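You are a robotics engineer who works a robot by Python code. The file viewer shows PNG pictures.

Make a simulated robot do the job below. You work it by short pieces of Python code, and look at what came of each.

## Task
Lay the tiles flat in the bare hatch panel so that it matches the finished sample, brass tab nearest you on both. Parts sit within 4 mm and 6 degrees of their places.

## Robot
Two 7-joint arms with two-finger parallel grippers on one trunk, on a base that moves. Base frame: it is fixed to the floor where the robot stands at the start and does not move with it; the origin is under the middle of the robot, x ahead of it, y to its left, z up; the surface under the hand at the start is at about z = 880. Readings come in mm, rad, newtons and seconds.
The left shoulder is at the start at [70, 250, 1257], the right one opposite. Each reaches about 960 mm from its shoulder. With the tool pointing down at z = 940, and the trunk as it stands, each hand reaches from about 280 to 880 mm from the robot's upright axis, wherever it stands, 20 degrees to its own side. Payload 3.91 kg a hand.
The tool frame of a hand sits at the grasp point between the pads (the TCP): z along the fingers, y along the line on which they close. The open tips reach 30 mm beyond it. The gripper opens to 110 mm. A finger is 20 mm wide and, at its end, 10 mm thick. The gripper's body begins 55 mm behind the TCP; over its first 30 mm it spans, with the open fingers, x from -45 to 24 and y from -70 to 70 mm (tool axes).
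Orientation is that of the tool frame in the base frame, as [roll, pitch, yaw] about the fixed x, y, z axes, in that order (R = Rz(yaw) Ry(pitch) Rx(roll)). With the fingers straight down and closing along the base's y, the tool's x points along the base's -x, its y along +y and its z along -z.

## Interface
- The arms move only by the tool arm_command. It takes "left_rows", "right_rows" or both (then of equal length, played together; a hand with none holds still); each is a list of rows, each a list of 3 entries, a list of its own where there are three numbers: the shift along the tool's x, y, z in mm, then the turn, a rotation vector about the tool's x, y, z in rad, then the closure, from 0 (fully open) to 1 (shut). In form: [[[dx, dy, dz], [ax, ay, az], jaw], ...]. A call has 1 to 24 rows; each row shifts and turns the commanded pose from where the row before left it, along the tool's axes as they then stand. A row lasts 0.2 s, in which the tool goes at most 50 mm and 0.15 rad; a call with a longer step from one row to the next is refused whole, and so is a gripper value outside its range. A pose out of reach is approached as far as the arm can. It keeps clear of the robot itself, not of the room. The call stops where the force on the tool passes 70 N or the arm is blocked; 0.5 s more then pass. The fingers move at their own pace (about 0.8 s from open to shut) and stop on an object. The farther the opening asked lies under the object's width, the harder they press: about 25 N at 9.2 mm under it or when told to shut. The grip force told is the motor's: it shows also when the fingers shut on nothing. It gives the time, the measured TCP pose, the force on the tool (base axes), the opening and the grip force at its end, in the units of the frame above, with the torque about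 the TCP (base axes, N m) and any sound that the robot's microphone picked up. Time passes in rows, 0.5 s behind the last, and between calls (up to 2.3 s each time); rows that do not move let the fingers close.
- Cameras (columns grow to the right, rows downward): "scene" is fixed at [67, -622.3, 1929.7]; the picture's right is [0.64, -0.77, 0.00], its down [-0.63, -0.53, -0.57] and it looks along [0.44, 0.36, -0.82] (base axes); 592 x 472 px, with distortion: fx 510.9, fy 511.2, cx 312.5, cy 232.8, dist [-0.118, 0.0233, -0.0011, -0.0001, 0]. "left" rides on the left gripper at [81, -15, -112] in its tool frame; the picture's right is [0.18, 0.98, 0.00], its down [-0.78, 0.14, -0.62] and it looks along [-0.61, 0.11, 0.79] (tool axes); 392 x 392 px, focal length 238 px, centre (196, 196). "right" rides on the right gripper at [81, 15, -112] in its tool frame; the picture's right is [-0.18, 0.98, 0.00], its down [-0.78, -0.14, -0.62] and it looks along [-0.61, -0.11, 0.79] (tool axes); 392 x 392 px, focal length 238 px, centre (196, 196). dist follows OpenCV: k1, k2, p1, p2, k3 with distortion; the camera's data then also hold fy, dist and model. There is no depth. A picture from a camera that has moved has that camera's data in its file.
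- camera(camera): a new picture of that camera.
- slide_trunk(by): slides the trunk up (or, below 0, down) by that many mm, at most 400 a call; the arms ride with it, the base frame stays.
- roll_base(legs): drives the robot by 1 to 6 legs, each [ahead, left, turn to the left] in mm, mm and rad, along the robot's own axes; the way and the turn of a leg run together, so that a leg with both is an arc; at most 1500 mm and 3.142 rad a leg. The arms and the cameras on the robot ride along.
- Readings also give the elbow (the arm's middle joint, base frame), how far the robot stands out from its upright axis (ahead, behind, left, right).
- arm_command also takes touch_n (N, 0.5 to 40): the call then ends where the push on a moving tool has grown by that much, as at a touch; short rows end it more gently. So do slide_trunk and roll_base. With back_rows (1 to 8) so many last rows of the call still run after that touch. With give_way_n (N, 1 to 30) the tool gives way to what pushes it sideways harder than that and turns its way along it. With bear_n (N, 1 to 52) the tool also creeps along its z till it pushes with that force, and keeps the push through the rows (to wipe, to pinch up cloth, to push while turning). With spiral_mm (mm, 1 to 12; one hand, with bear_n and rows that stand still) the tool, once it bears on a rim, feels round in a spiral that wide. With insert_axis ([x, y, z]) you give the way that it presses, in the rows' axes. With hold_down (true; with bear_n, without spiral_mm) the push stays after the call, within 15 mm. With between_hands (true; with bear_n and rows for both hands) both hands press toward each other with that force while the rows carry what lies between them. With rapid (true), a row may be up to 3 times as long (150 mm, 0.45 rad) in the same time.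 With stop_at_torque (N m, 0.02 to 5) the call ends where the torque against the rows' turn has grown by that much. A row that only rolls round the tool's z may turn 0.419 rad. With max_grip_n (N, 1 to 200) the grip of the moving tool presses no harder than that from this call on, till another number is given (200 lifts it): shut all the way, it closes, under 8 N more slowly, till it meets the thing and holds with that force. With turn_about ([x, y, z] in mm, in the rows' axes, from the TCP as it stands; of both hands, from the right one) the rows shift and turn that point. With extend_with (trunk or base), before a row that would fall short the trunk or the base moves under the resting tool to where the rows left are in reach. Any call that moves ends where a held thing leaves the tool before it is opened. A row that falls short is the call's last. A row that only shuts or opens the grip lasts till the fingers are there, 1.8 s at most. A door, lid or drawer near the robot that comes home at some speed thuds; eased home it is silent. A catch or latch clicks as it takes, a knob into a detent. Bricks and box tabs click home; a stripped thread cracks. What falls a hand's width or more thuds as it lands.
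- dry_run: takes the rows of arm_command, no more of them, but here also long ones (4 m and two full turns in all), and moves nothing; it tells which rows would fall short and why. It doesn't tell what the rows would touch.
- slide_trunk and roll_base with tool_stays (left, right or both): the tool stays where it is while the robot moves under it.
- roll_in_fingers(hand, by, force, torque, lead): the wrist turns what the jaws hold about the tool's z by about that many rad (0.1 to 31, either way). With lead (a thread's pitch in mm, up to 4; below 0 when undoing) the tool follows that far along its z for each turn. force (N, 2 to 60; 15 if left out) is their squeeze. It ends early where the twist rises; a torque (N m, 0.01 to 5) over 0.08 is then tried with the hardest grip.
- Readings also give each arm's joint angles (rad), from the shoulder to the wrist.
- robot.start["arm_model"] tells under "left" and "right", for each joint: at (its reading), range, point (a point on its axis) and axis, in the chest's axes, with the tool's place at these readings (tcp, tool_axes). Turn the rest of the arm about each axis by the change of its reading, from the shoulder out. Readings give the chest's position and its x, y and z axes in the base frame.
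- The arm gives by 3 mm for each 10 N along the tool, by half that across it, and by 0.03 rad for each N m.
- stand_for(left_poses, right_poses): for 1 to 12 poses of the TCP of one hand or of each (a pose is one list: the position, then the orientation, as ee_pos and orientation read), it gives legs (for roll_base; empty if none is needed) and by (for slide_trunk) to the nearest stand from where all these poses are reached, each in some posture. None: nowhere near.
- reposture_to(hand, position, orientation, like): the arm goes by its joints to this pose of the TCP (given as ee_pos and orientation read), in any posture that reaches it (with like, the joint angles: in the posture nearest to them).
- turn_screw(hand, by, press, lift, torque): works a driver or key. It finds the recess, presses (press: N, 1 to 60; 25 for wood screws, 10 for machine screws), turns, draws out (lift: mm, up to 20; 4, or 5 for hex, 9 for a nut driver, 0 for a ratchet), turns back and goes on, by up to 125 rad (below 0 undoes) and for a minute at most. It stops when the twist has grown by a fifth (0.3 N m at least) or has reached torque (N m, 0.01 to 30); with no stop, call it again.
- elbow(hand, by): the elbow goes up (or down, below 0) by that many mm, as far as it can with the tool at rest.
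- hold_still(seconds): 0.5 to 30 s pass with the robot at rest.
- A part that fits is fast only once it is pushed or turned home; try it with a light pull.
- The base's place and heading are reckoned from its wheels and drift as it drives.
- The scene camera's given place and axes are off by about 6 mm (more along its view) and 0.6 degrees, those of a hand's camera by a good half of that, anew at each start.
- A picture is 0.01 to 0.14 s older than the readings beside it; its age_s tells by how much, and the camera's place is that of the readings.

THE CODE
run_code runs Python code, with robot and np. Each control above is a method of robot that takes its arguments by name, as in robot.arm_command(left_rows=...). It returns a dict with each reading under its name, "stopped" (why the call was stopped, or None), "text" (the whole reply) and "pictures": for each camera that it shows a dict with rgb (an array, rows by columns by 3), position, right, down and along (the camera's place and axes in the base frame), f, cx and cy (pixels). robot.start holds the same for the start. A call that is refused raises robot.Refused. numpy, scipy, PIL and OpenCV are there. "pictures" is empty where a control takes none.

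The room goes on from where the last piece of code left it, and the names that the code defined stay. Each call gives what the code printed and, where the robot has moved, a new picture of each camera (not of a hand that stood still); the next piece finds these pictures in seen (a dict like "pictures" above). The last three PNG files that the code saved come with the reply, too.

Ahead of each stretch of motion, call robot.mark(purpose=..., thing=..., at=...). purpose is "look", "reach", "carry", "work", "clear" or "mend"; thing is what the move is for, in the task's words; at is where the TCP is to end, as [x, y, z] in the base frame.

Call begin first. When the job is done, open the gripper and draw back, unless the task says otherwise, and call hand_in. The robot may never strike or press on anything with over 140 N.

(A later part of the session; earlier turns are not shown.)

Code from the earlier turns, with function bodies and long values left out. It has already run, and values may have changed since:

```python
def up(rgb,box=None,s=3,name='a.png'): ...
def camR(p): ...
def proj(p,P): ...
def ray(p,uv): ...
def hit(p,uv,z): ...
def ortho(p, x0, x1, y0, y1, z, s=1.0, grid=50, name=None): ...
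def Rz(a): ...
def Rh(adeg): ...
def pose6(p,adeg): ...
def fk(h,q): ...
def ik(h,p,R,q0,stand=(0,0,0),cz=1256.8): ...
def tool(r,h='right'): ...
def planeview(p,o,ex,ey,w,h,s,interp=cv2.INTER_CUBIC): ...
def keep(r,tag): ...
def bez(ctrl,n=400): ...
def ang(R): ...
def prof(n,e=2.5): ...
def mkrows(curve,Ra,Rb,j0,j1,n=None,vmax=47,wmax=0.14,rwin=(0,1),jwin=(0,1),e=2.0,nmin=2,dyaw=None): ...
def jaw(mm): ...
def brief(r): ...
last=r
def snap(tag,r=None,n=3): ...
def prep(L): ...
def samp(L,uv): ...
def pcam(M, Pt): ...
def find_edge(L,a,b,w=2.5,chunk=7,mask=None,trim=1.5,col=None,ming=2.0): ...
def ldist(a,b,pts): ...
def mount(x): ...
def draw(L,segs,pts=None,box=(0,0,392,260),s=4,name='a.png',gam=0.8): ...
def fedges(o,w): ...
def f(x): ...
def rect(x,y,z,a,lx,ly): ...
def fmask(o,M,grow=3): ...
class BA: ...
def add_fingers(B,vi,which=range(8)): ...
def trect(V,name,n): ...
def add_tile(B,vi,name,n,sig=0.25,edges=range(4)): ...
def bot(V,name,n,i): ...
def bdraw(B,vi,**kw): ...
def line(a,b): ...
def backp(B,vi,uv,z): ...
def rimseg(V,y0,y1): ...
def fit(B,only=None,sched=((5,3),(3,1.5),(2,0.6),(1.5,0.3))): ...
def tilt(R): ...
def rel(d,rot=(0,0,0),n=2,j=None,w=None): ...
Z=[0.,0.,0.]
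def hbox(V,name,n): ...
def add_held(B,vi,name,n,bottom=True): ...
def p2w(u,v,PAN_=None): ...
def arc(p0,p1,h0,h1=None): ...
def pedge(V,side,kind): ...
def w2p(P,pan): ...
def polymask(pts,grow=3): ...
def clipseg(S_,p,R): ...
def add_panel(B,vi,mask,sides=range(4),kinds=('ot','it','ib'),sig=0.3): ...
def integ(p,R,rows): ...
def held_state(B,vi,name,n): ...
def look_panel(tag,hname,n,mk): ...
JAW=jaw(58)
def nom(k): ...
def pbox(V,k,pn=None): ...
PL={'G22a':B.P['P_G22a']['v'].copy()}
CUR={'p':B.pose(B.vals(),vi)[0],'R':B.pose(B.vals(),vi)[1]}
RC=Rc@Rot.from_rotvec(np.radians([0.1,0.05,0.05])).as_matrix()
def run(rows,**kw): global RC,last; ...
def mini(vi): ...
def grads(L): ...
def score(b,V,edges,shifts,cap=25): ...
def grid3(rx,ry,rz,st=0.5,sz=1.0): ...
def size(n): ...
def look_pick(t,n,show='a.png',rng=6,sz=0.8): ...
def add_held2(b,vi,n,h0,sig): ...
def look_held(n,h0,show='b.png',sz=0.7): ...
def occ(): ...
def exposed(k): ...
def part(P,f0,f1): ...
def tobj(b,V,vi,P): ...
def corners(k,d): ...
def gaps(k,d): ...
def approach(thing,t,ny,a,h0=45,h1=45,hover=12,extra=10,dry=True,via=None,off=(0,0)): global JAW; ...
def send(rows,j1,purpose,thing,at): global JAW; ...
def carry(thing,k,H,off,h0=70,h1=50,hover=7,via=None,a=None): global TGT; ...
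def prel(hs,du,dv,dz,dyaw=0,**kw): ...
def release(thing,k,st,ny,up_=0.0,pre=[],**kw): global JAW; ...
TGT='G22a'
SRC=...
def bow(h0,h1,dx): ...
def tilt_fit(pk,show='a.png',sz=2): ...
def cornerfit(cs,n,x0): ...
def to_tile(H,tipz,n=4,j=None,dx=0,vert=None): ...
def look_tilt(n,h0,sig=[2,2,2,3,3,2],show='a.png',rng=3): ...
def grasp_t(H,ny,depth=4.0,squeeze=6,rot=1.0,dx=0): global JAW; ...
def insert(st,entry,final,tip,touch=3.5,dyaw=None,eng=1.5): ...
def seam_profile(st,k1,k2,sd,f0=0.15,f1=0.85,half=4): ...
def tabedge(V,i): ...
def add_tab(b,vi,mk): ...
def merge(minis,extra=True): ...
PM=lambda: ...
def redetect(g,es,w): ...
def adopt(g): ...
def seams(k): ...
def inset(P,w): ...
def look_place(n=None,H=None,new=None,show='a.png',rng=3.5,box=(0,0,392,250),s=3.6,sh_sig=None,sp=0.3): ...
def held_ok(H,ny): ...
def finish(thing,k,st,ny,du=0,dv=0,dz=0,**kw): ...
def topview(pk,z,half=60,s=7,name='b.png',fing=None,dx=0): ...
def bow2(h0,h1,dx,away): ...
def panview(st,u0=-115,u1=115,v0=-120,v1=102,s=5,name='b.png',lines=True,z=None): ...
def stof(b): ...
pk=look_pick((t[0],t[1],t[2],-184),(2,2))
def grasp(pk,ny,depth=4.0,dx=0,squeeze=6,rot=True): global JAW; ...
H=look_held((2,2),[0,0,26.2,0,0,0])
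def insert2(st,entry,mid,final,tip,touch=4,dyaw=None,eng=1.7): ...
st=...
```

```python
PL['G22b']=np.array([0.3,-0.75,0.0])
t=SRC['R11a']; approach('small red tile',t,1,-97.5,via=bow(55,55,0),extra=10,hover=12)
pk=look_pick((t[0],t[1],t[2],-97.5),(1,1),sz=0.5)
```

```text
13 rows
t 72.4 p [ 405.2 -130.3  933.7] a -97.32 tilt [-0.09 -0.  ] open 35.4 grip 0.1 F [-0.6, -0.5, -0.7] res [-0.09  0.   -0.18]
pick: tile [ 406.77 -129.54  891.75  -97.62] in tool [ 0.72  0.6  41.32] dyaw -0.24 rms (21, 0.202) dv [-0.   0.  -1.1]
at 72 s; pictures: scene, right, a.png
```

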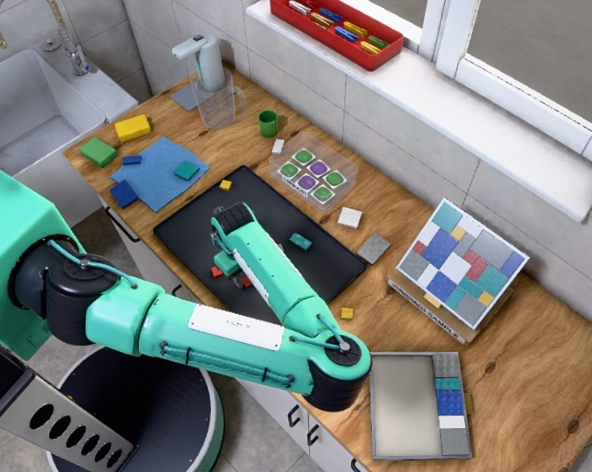

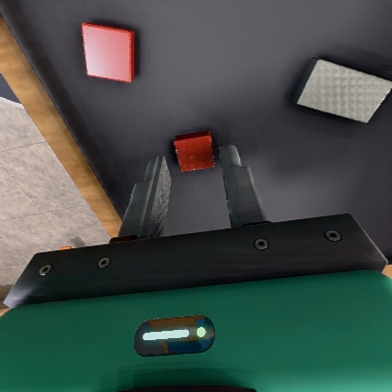

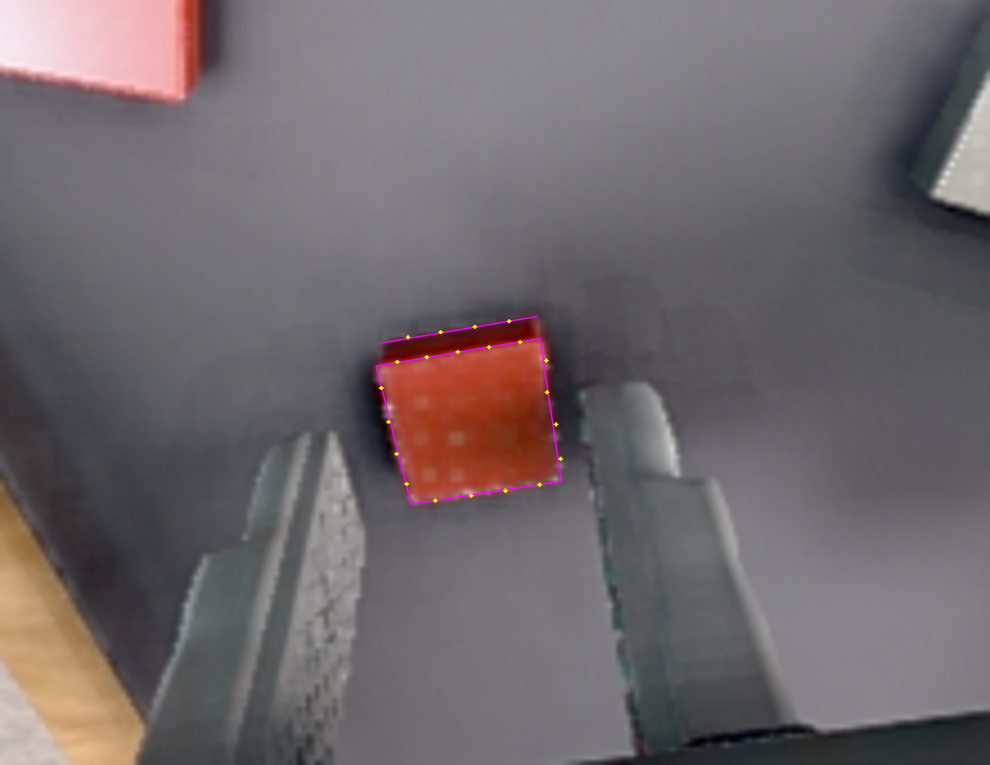

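```python
def pick_and_carry(pk,thing,k,n,off,via,depth=3.7,ztop=None,dx=0,hover=4,sz=0.5):
    global H,st
    grasp(pk,n[1],depth=depth,dx=dx)
    z0=30-depth-0.4
    if ztop: z0=0.6*z0+0.4*(last['right_ee_pos'][2]-ztop)
    H=look_held(n,[-dx,0,z0,0,0,0],sz=sz)
    if held_ok(H,n[1]):
        carry(thing,k,H,np.array(off,float),via=via,hover=hover); st=look_place(n,H)
pick_and_carry(pk,'small red tile','R11a',(1,1),(0.5,1.8),bow(55,55,40),depth=4.0,ztop=891.4,sz=0.35)
```

```text
t 73.9 p [ 406.3 -129.5  917.5] a -97.84 tilt [ 0.09 -0.17] open 24.8 grip 12.8 F [0.1, 0.1, 0.6] res [ 0.1  -0.17  0.11]
held [-0.14  0.   25.79  0.08 -0.01 -0.07] +- [0.2  0.34] (14, 0.113)
14 rows
t 77.8 p [ 370.2 -673.9  939.3] a -140.52 tilt [ 0.03 -0.23] open 24.8 grip 12.3 F [0.3, -0.3, 0.1] res [ 0.03 -0.23  0.01]
place: rms (110, 0.16) dv [-0.3  0.6  0.7] tip over tiles 7.44
  H [-0.34 -0.   25.84  0.09  1.18 -0.09] off [0.84 1.14] yaw 0.12 bottom over tiles [3.1 3.5 3.4 3. ] gaps(-v,+u,+v,-u) [  1.87 182.52 103.89   2.21] changes {'W12a': [-0.5, 0.0, 0.1]}
at 78 s; pictures: scene, right, b.png, a.png
```

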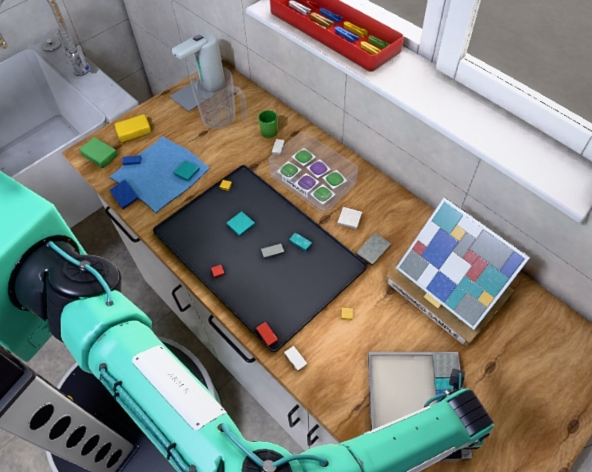

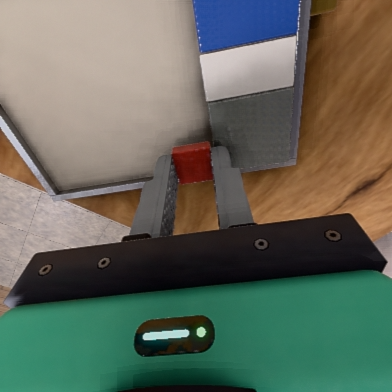

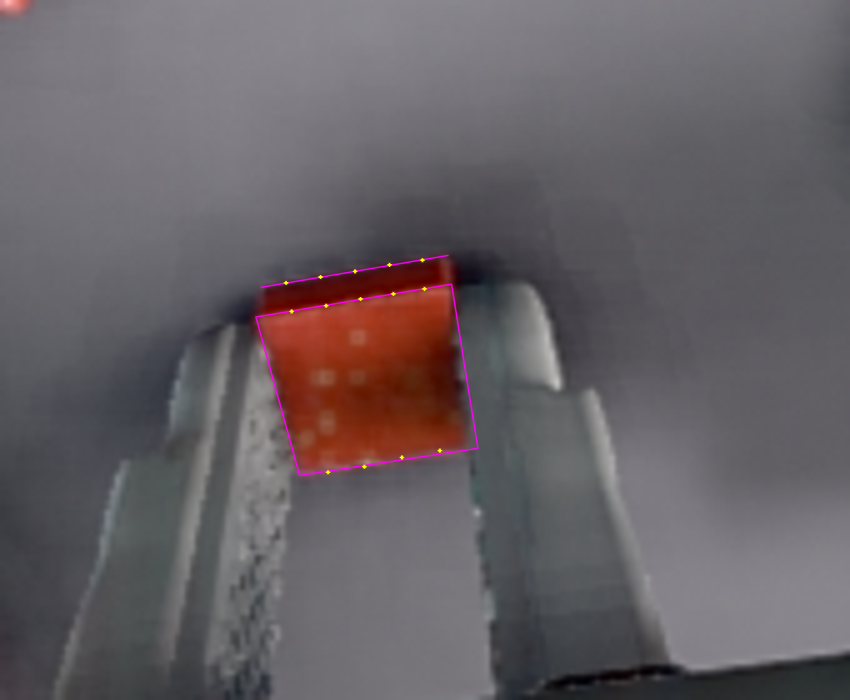

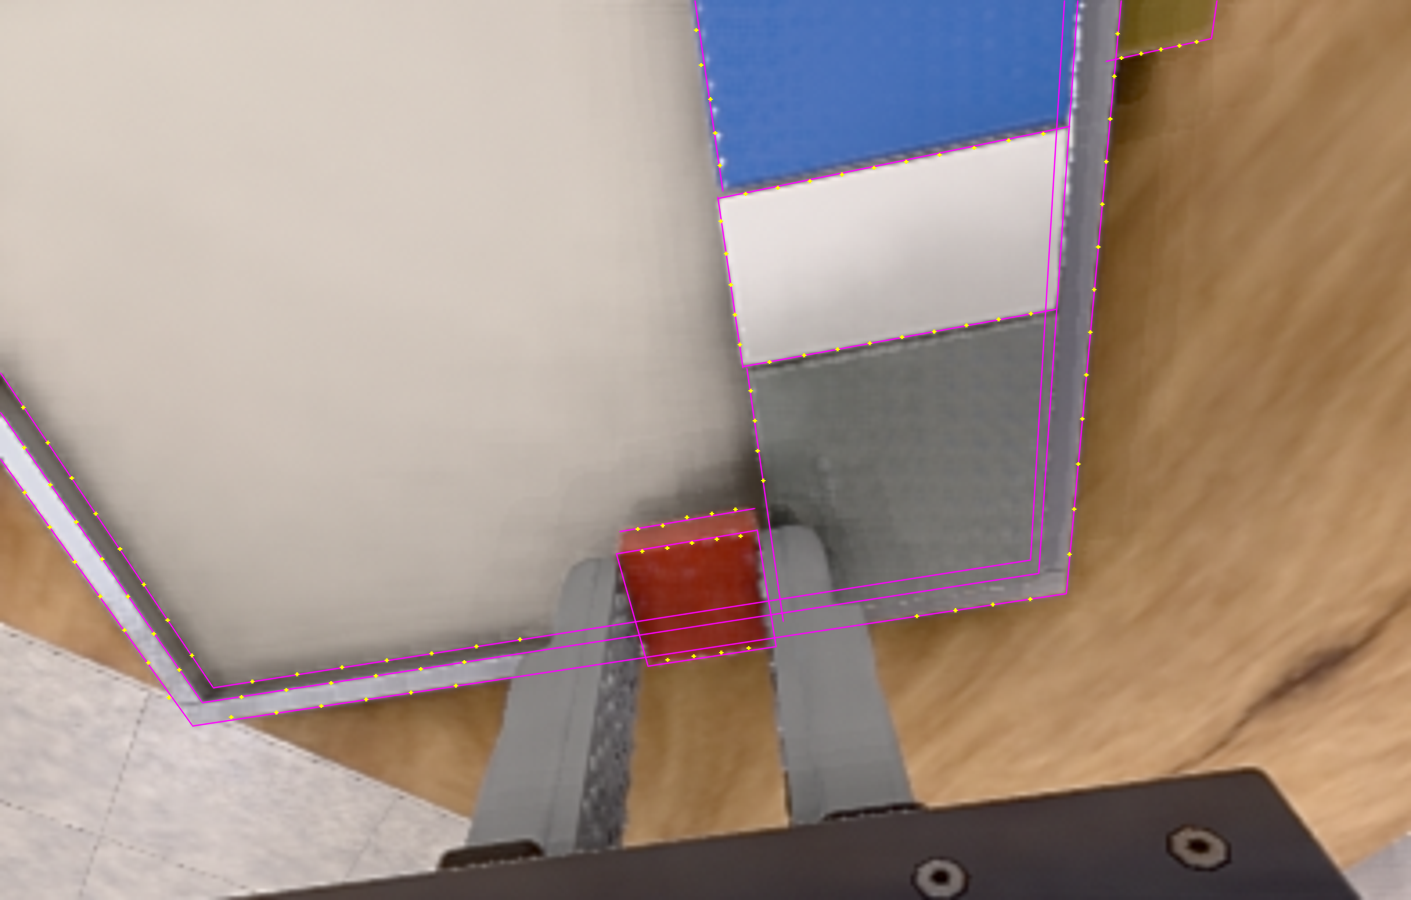

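```python
panview(st,-112,-8,-102,-30,s=13,name='b.png',lines=False); print(PL)
for k,sd in (('G22a',1),('W12a',1),('W12a',2),('B22',2),('G22a',2),('W12a',0)):
    off,pf=seam_profile(st,k,k,sd,*( (0.6,0.95) if (k,sd)==('B22',2) else (0.05,0.45) if (k,sd)==('G22a',2) else (0.15,0.85)),half=3); print(k,sd,pf.mean(1).round().astype(int).tolist())
```

```text
{'G22a': array([-1.30089091, -0.23354833, -0.15654716]), 'W12a': array([-1.52586627,  0.12752381, -0.24438573]), 'B22': array([-1.68022947, -0.62630319, -0.05997062]), 'T12a': array([-0.54723965, -0.4939863 , -0.10317204]), 'G22b': array([ 0.3 , -0.75,  0.  ])}
G22a 1 [75, 75, 74, 74, 76, 82, 89, 93, 89, 77, 60, 50, 56, 82, 119, 148, 161, 162, 159, 156, 156, 156, 156, 157, 157]
W12a 1 [210, 211, 211, 211, 211, 212, 215, 219, 213, 177, 121, 86, 84, 86, 77, 74, 82, 91, 92, 90, 89, 90, 90, 90, 91]
W12a 2 [202, 202, 202, 202, 201, 202, 203, 205, 208, 209, 204, 185, 155, 123, 103, 96, 97, 101, 103, 106, 108, 111, 113, 116, 119]
B22 2 [97, 97, 97, 98, 98, 98, 99, 102, 112, 123, 121, 108, 101, 109, 122, 128, 126, 124, 124, 125, 126, 128, 130, 133, 136]
G22a 2 [75, 74, 74, 73, 73, 73, 74, 76, 79, 79, 75, 69, 62, 57, 54, 53, 53, 55, 57, 58, 59, 60, 62, 64, 67]
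W12a 0 [178, 178, 178, 177, 177, 178, 178, 180, 181, 177, 161, 139, 125, 121, 111, 92, 77, 73, 73, 74, 74, 74, 75, 77, 81]
at 78 s; pictures: b.png
```

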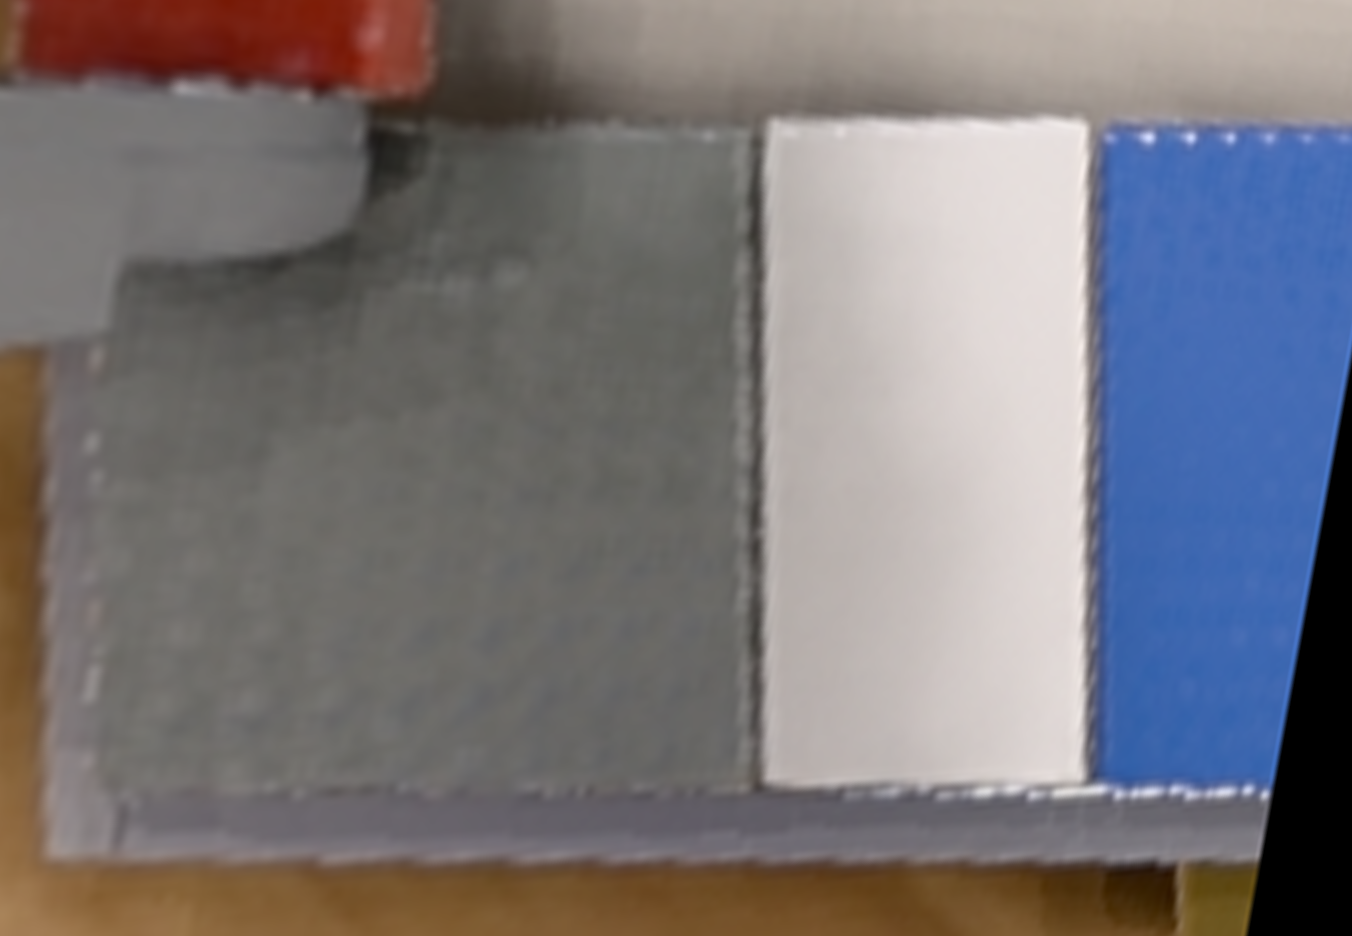

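```python
off=st['c']-nom(TGT); e=np.array([0.0,0.8])-off
rows=prel(st,e[0],e[1],-2.5,w=[1])+prel(st,0,0,-2.8,w=[1])+prel(st,-1.0,-1.5,-0.8,w=[1,1])+prel(st,0,0,-2.4,w=[1]*4)
run(rows,touch_n=2.5)
st=look_place((1,1),st['H'],box=(100,60,300,240),s=5)
```

```text
t 80.0 p [ 369.1 -677.   934.2] a -140.52 tilt [ 0.03 -0.23] open 24.8 grip 12.5 F [0.1, 0.0, 0.3] res [ 0.03 -0.21  0.01]
  ! stopped in row 8 (right hand): the force on the tool changed by as much as was asked; the commanded pose now lies on the row's line, as far along as the tool got
place: rms (112, 0.185) dv [ 0.   0.2 -0.1] tip over tiles 1.59
  H [-0.44 -0.   25.9   0.1   2.57 -0.11] off [-1.22 -0.56] yaw 0.10 bottom over tiles [-3.1 -2.1 -2.2 -3.2] gaps(-v,+u,+v,-u) [  0.21 184.59 105.58   0.14] changes {}
at 80 s; pictures: scene, right, a.png
```

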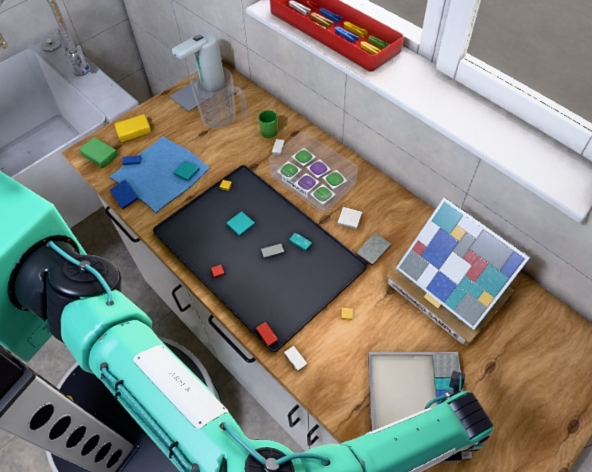

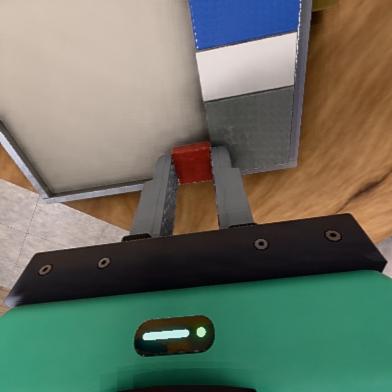

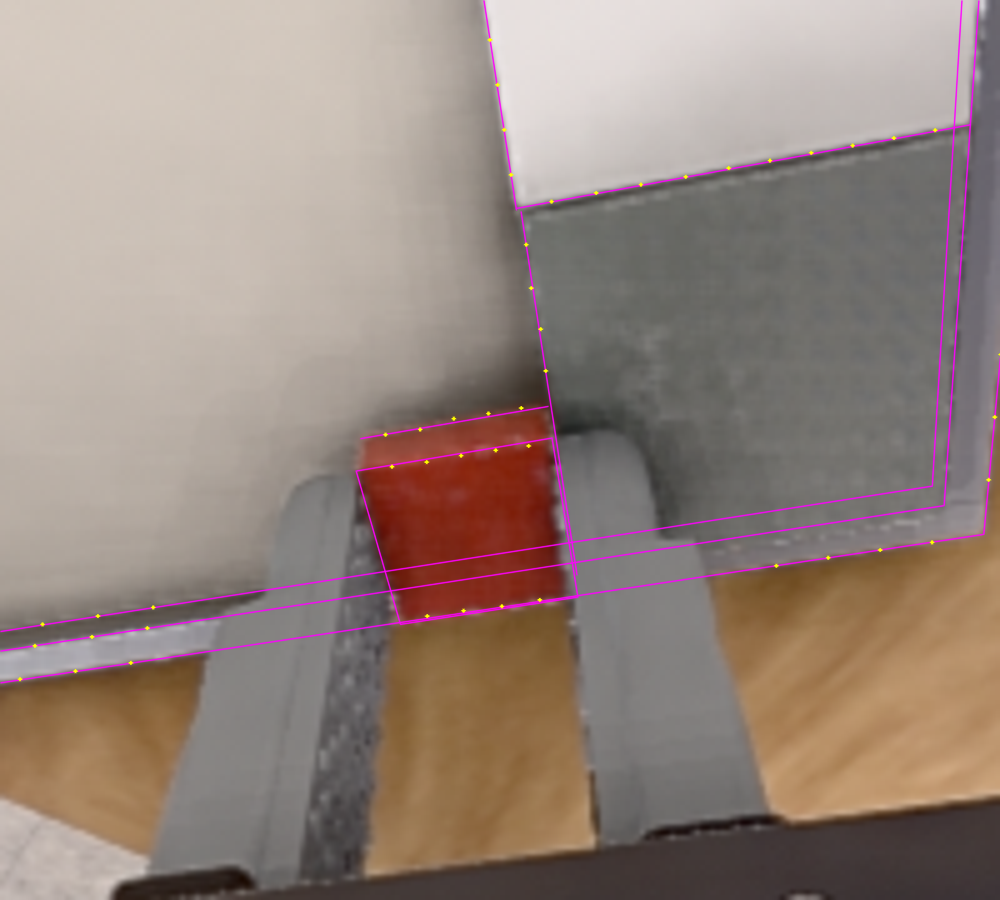

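```python
Hprev=st['H']; stprev=st
st=finish('small red tile','R11a',st,1,du=0.5,dz=0.4,box=(100,60,300,240),s=5)
panview(st,-112,-8,-102,0,s=9,name='b.png');
```

```text
t 80.9 p [ 369.5 -676.6  934.2] a -140.52 tilt [ 0.15 -0.23] open 31.6 grip 0.0 F [-0.4, 0.2, 0.6] res [ 0.14 -0.19  0.01]
place: rms (107, 0.163) dv [-0.2  0.1 -0.4] tip over tiles 1.61
  laid R11a [-1.03 -0.24 -0.21] gaps [  0.73 184.37 105.24   0.31] changes {'G22a': [-0.0, -0.3, -0.1], 'R11a': [-0.2, 0.3, -0.3]}
at 81 s; pictures: scene, right, a.png, b.png
```

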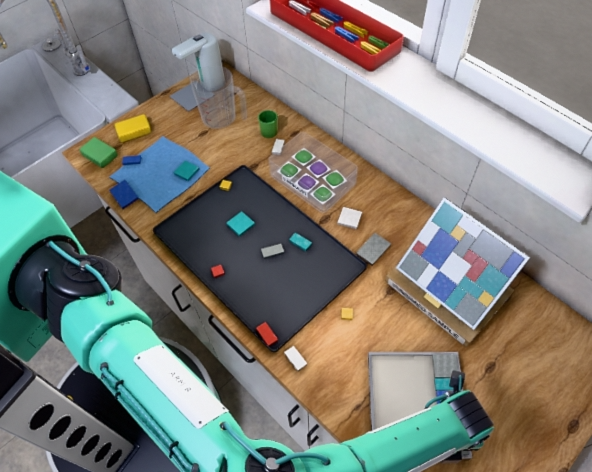

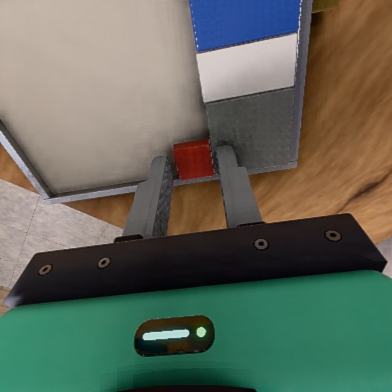

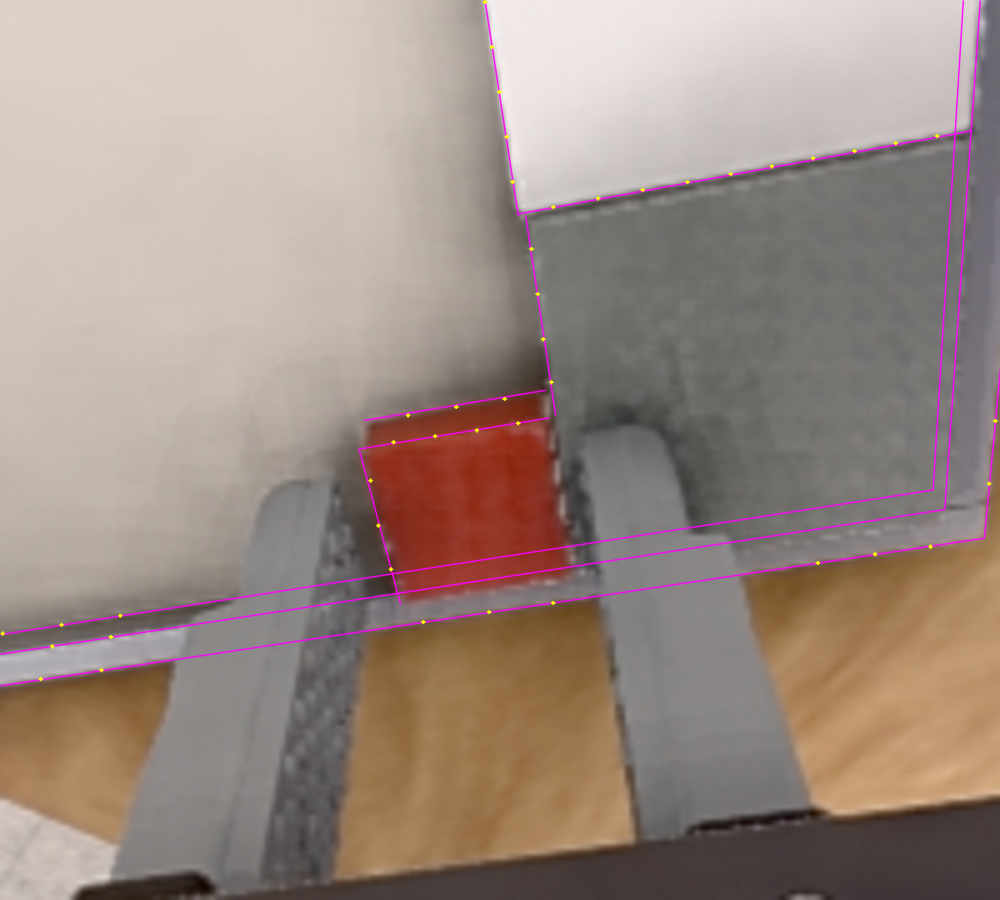

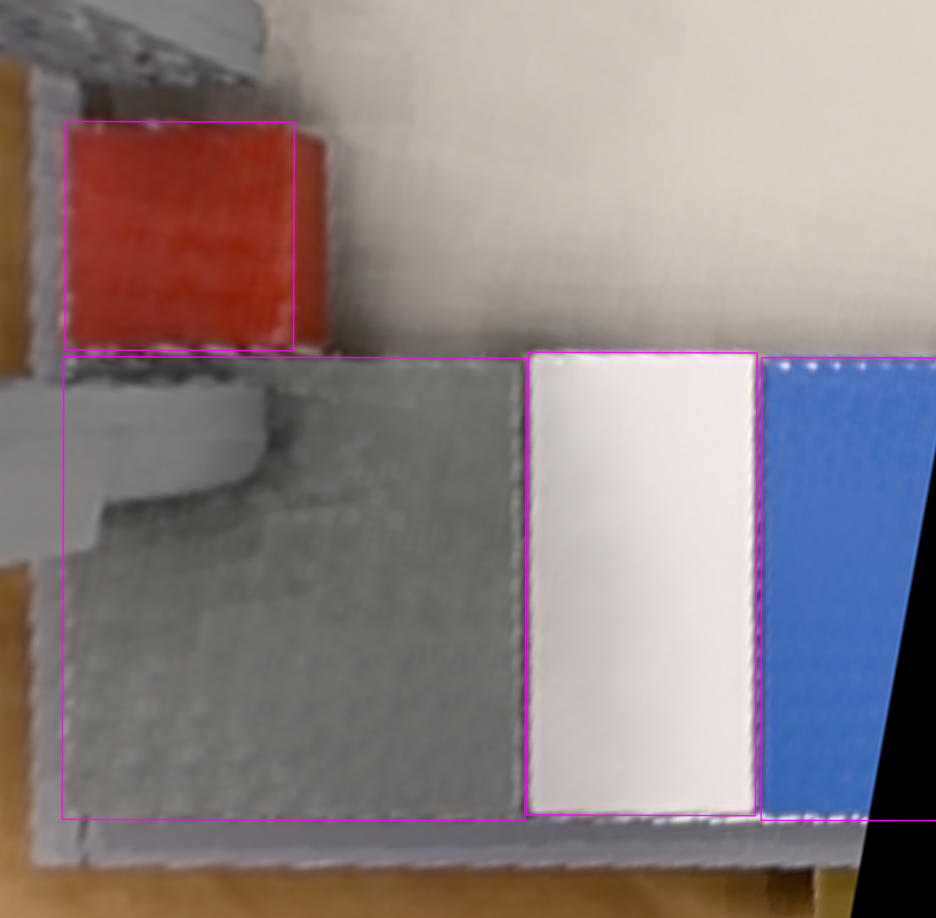

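```python
sc3=robot.camera(camera='scene')['pictures']['scene']
up(sc3['rgb'],(200,0,420,170),6,'a.png'); up(sc3['rgb'],(420,40,592,290),5,'b.png')
def wallhit(uv,back=0):
    d=ray(sc3,np.array(uv,float)); o=sc3['position']; nrm=np.array([1,-0.096,0]); c=932+0.096*17+back
    t=(c-o@nrm)/(d@nrm); return o+t*d
for uv in [(402,46),(464,83),(590,165)]: print(uv,[wallhit(uv,b).round() for b in (0,50,100)])
for uv in [(246,9),(420,120),(583,220)]: print('front',uv,[wallhit(uv,b).round() for b in (-30,-60,-90,-120,-150)])
```

```text
(402, 46) [array([ 918., -166., 1271.]), array([ 970., -138., 1230.]), array([1023., -109., 1189.])]
(464, 83) [array([ 902., -329., 1266.]), array([ 954., -310., 1225.]), array([1006., -292., 1184.])]
(590, 165) [array([ 874., -620., 1252.]), array([ 924., -620., 1210.]), array([ 974., -620., 1168.])]
front (246, 9) [array([ 936.,  337., 1156.]), array([ 902.,  300., 1186.]), array([ 869.,  263., 1216.]), array([ 835.,  226., 1245.]), array([ 802.,  189., 1275.])]
front (420, 120) [array([ 879., -262., 1141.]), array([ 847., -275., 1171.]), array([ 816., -289., 1202.]), array([ 785., -303., 1232.]), array([ 753., -317., 1263.])]
front (583, 220) [array([ 840., -664., 1154.]), array([ 810., -663., 1184.]), array([ 780., -661., 1214.]), array([ 750., -659., 1244.]), array([ 720., -658., 1274.])]
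at 81 s; pictures: a.png, b.png
```

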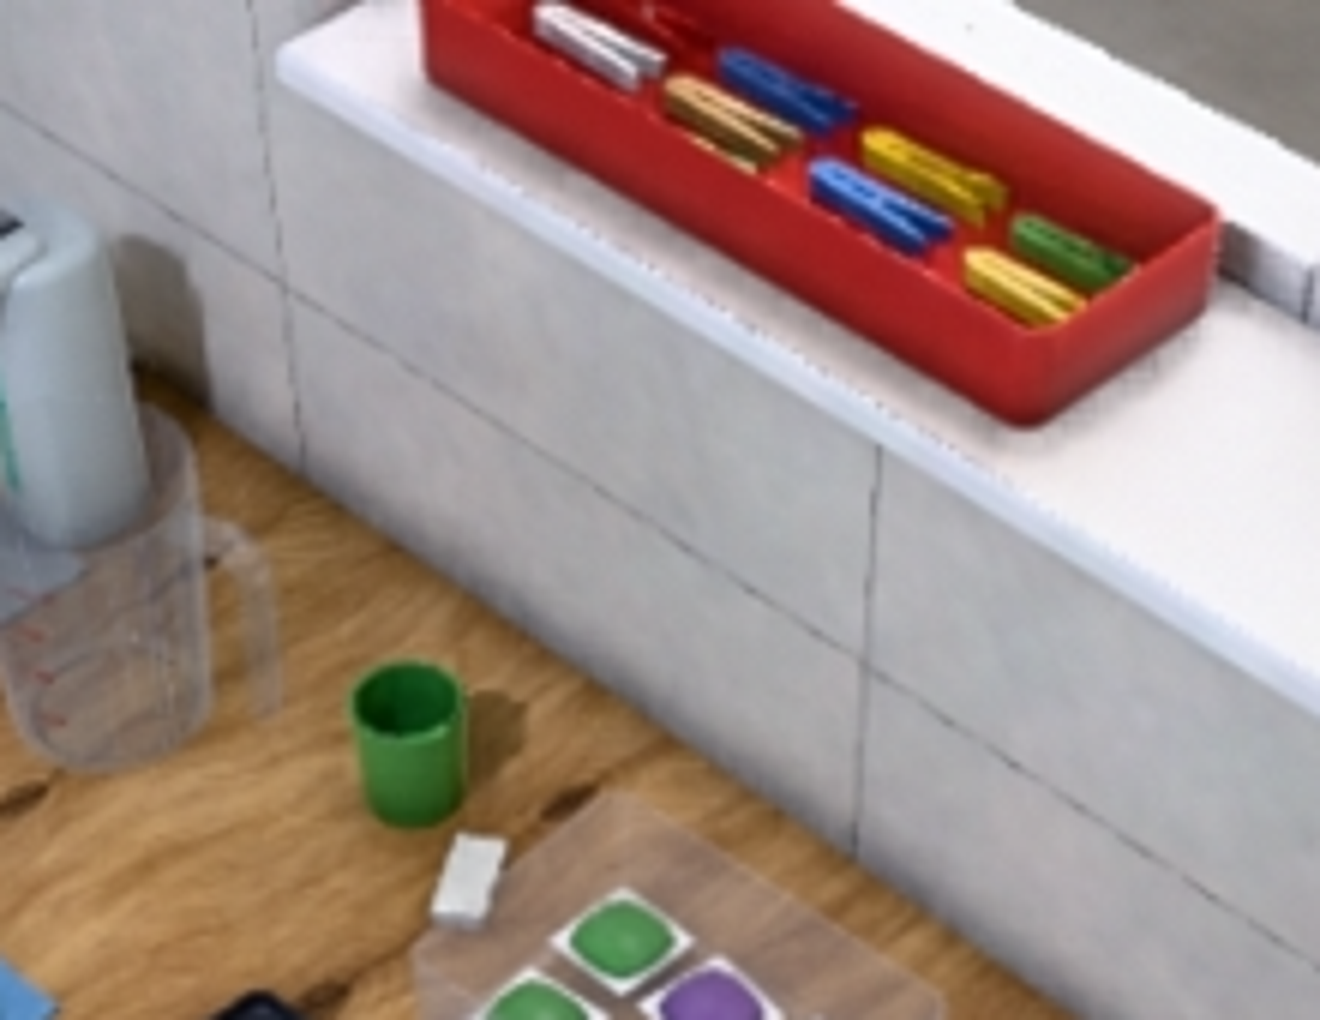

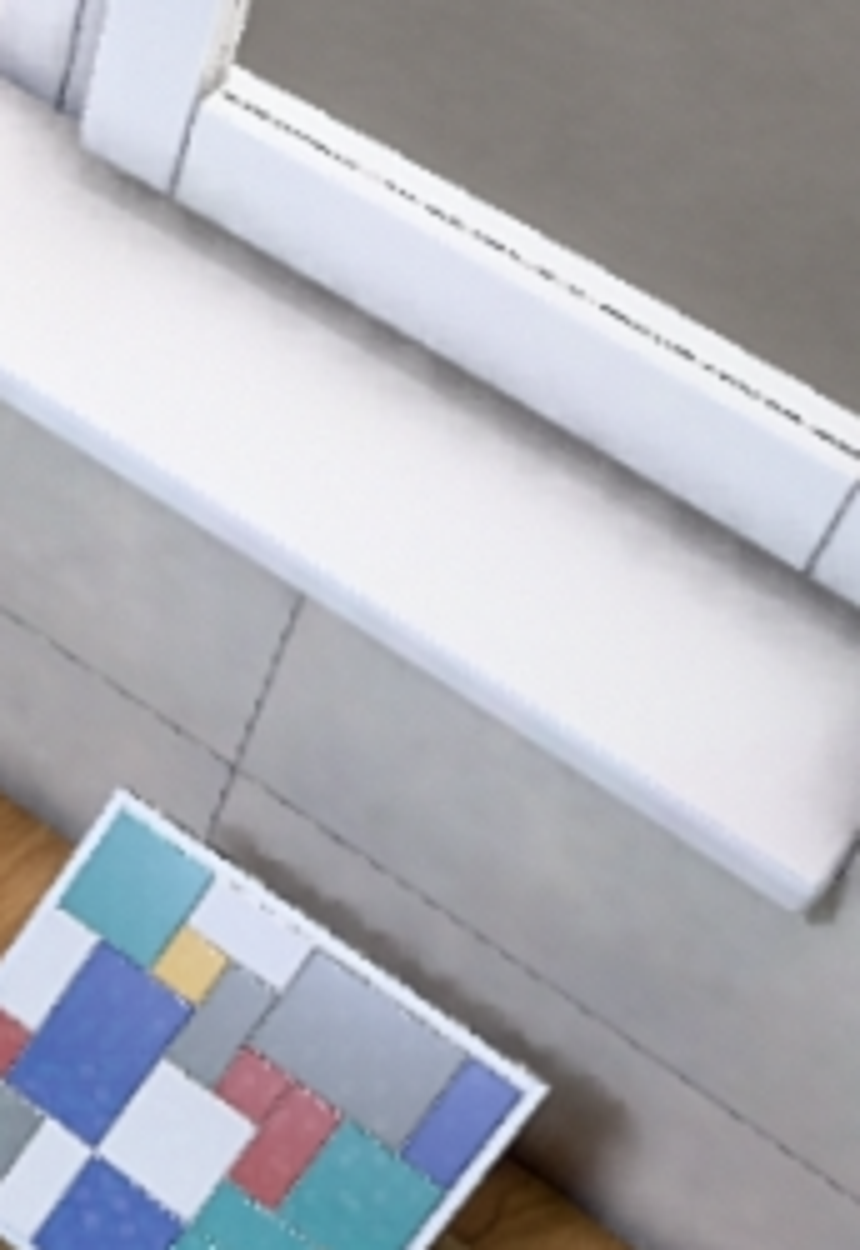

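```python
def via_far(p0,p1): return bez([p0,p0+[0,0,35],p0+[0,0,70],(480,-200,1000),(520,130,1000),(620,110,965),p1])
t=SRC['W12b']; c=via_far(CUR['p'],np.array([727,105,943.])); print(c[::40].round())
approach('white oblong tile',t,2,-65,via=via_far,extra=8,hover=25,off=(-45,-3))
pk=look_pick((t[0],t[1],t[2],-65),(1,2),rng=8,show=None); bdraw(pk['b'],pk['vi'],name='a.png'); topview(pk,888.5,half=80,s=5,fing=59.4)
```

```text
[[ 370. -677.  934.]
 [ 372. -669.  955.]
 [ 382. -624.  972.]
 [ 402. -531.  984.]
 [ 432. -400.  991.]
 [ 469. -251.  993.]
 [ 511. -109.  990.]
 [ 557.    5.  982.]
 [ 609.   76.  971.]
 [ 666.  104.  957.]]
22 rows
t 86.4 p [725.1 105.7 941.8] a -65.06 tilt [0.21 0.06] open 58.3 grip 0.2 F [-0.3, -0.1, 0.2] res [0.21 0.06 0.06]
pick: tile [775.72 108.39 888.03 -62.04] in tool [-19.31  46.18  54.48] dyaw 3.05 rms (24, 0.167) dv [-0.1 -0.   0.4]
at 86 s; pictures: scene, right, a.png, b.png
```

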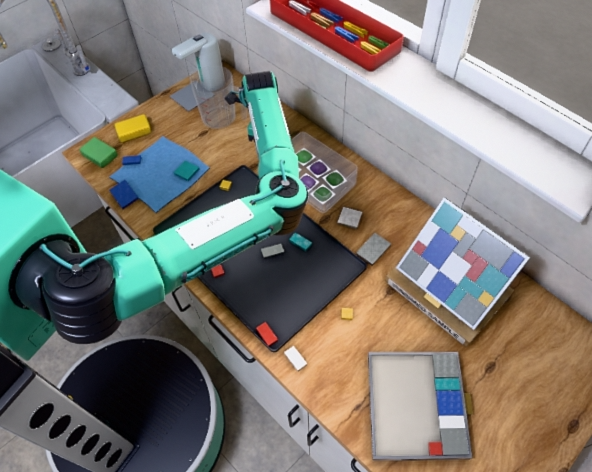

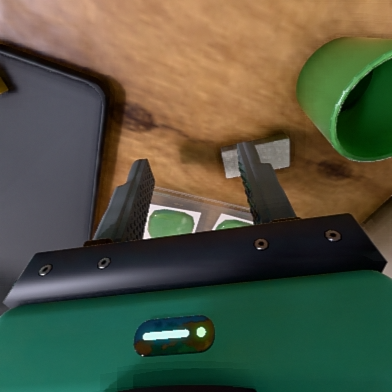

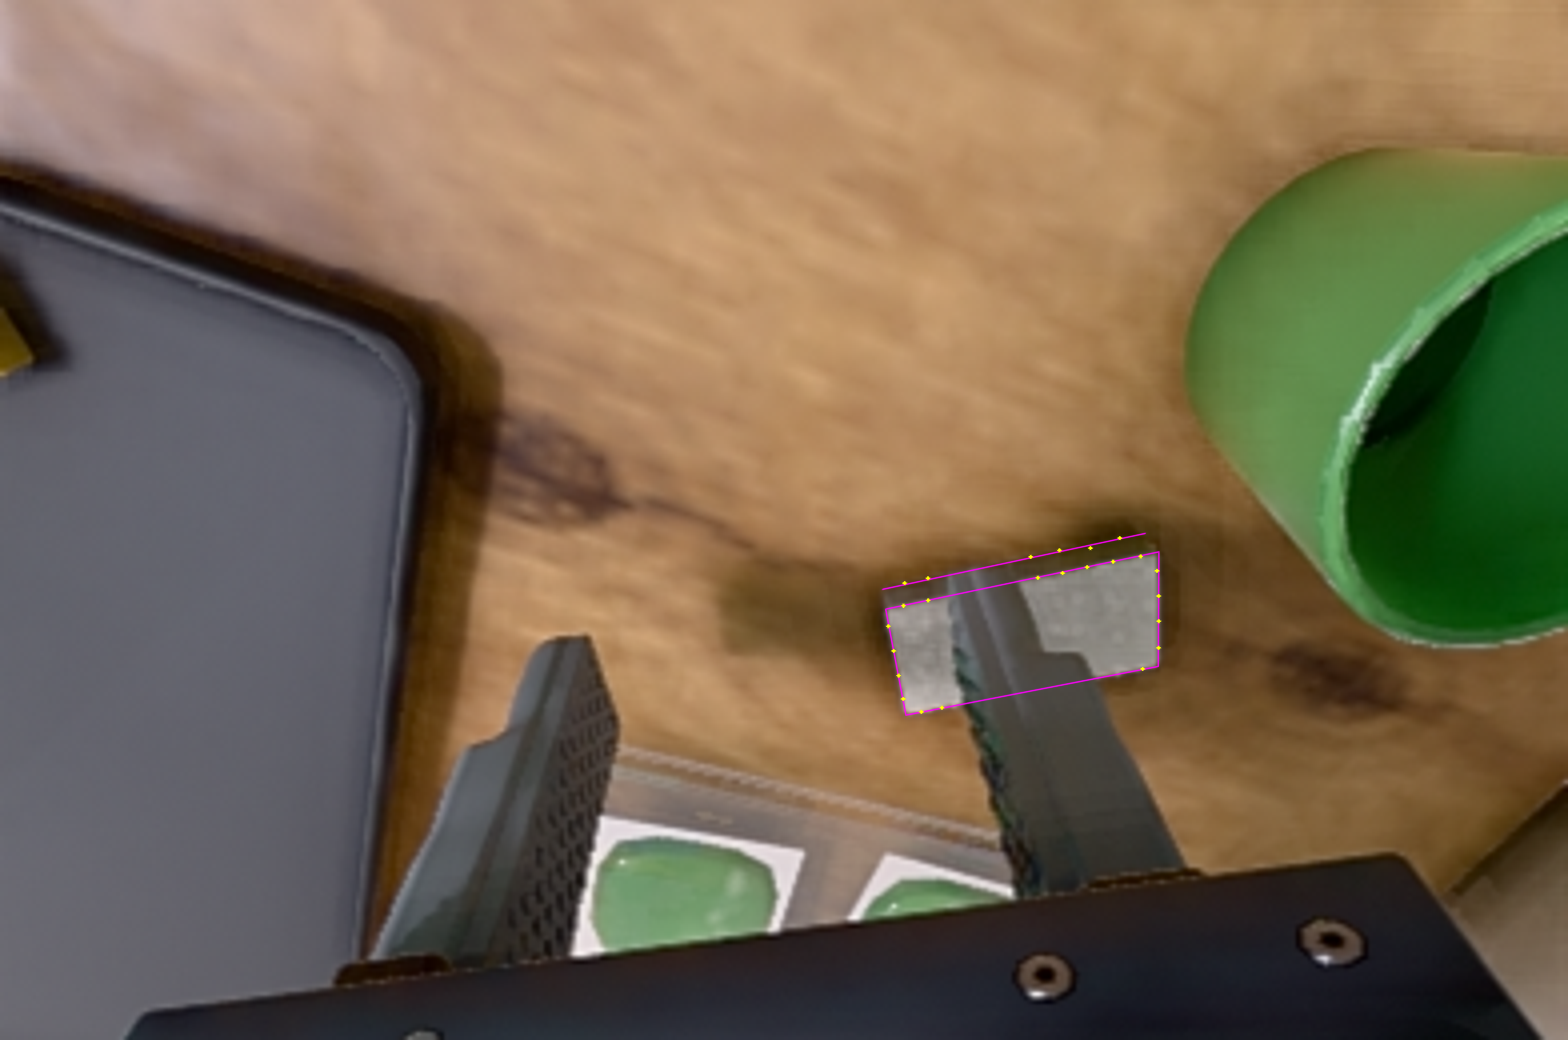

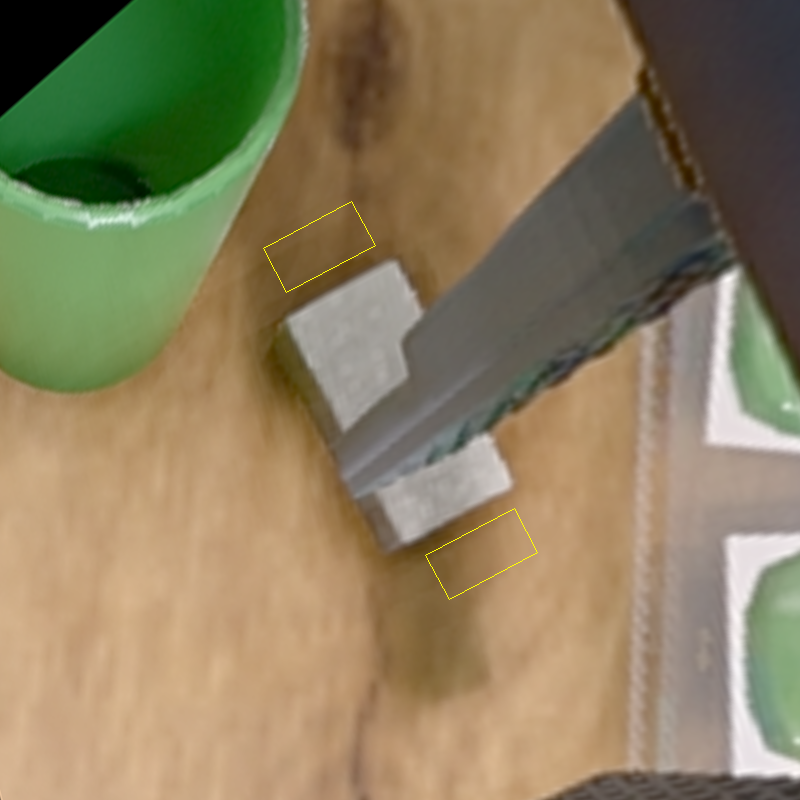

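```python
T=pk['T']; tgt=np.array([T[0],T[1],T[2]+30+9]); p0=CUR['p']
run(mkrows(bez([p0,(tgt[0]-10,tgt[1]-2,p0[2]),tgt]),RC,Rh(T[3]),JAW,JAW,n=4))
pk=look_pick((T[0],T[1],888.3,T[3]),(1,2),rng=3)
```

```text
t 87.8 p [775.5 108.5 926.2] a -62.2 tilt [ 0.21 -0.06] open 58.3 grip 0.1 F [-0.2, -0.3, -0.4] res [ 0.21 -0.06  0.16]
pick: tile [776.03 109.08 888.32 -61.83] in tool [ 0.98 -0.01 38.68] dyaw 0.37 rms (38, 0.186) dv [-0. -0. -0.]
at 88 s; pictures: scene, right, a.png
```

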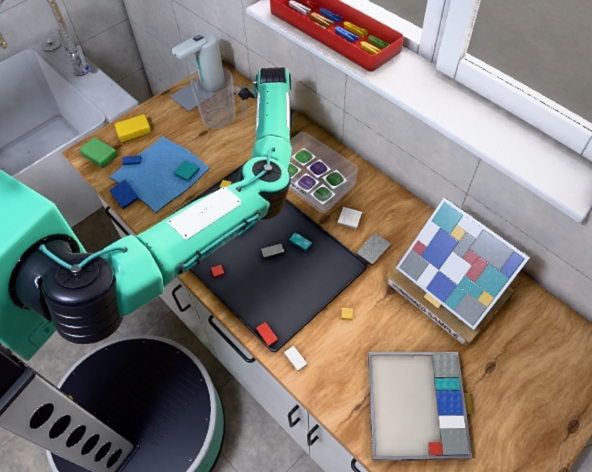

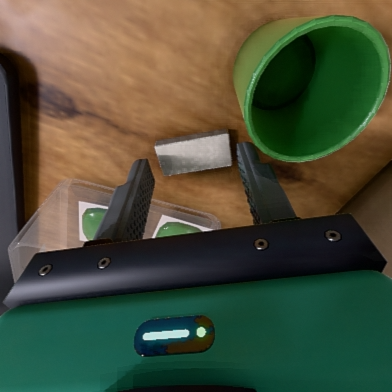

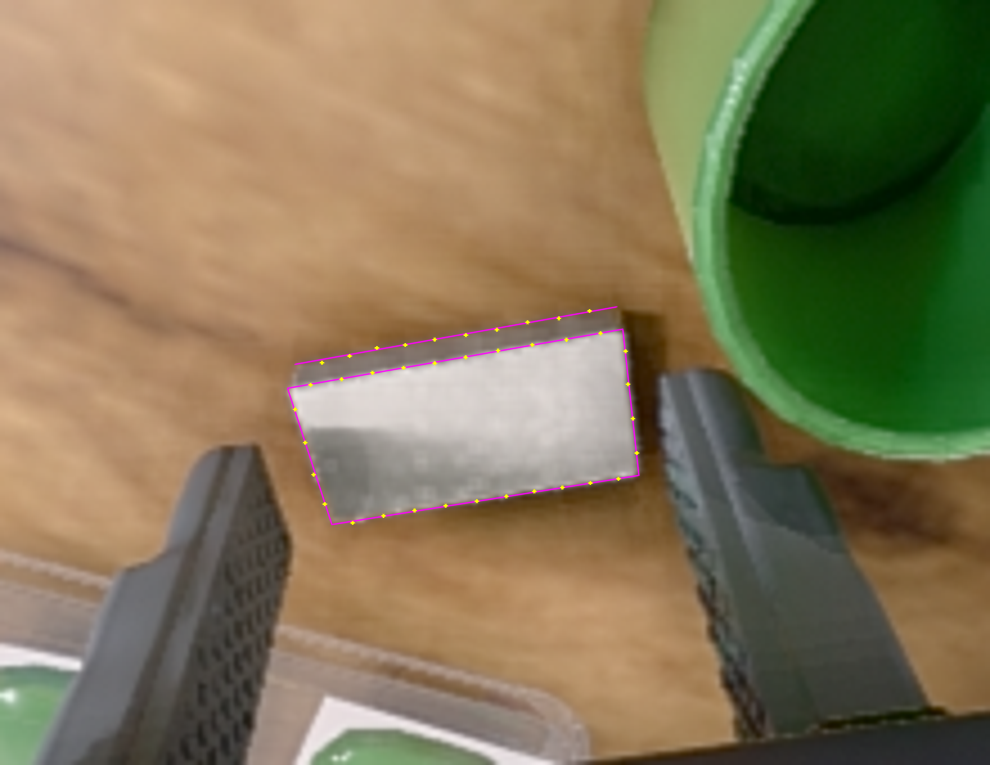

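```python
def via_back(p0,p1): return bez([p0,p0+[-3,-2,30],(600,125,965),(520,130,1000),(480,-200,1000),p1+[0,0,70],p1+[0,0,35],p1])
pick_and_carry(pk,'white oblong tile','W12b',(1,2),(0.5,1.8),via_back,depth=3.3,ztop=888.3,hover=5)
```

```text
t 89.2 p [775.6 108.  915.2] a -61.63 tilt [ 0.44 -0.11] open 50.5 grip 12.9 F [-0.8, 1.2, 0.2] res [ 0.42 -0.11 -0.06]
held [ 0.54  0.   26.6  -0.14  0.14  0.12] +- [0.26 0.45] (31, 0.131)
22 rows
t 94.2 p [ 345.1 -646.   943.1] a -140.58 tilt [ 0.09 -0.46] open 50.5 grip 12.1 F [0.2, -0.3, -0.7] res [ 0.09 -0.46  0.07]
place: rms (148, 0.167) dv [ 0.2 -0.   0.2] tip over tiles 11.02
  H [ 0.89  0.   26.62 -0.16 -0.28  0.17] off [-0.28 -0.66] yaw -0.14 bottom over tiles [6.1 5.8 5.9 6.3] gaps(-v,+u,+v,-u) [  0.21 183.61  53.67   1.05] changes {}
at 94 s; pictures: scene, right, b.png, a.png
```

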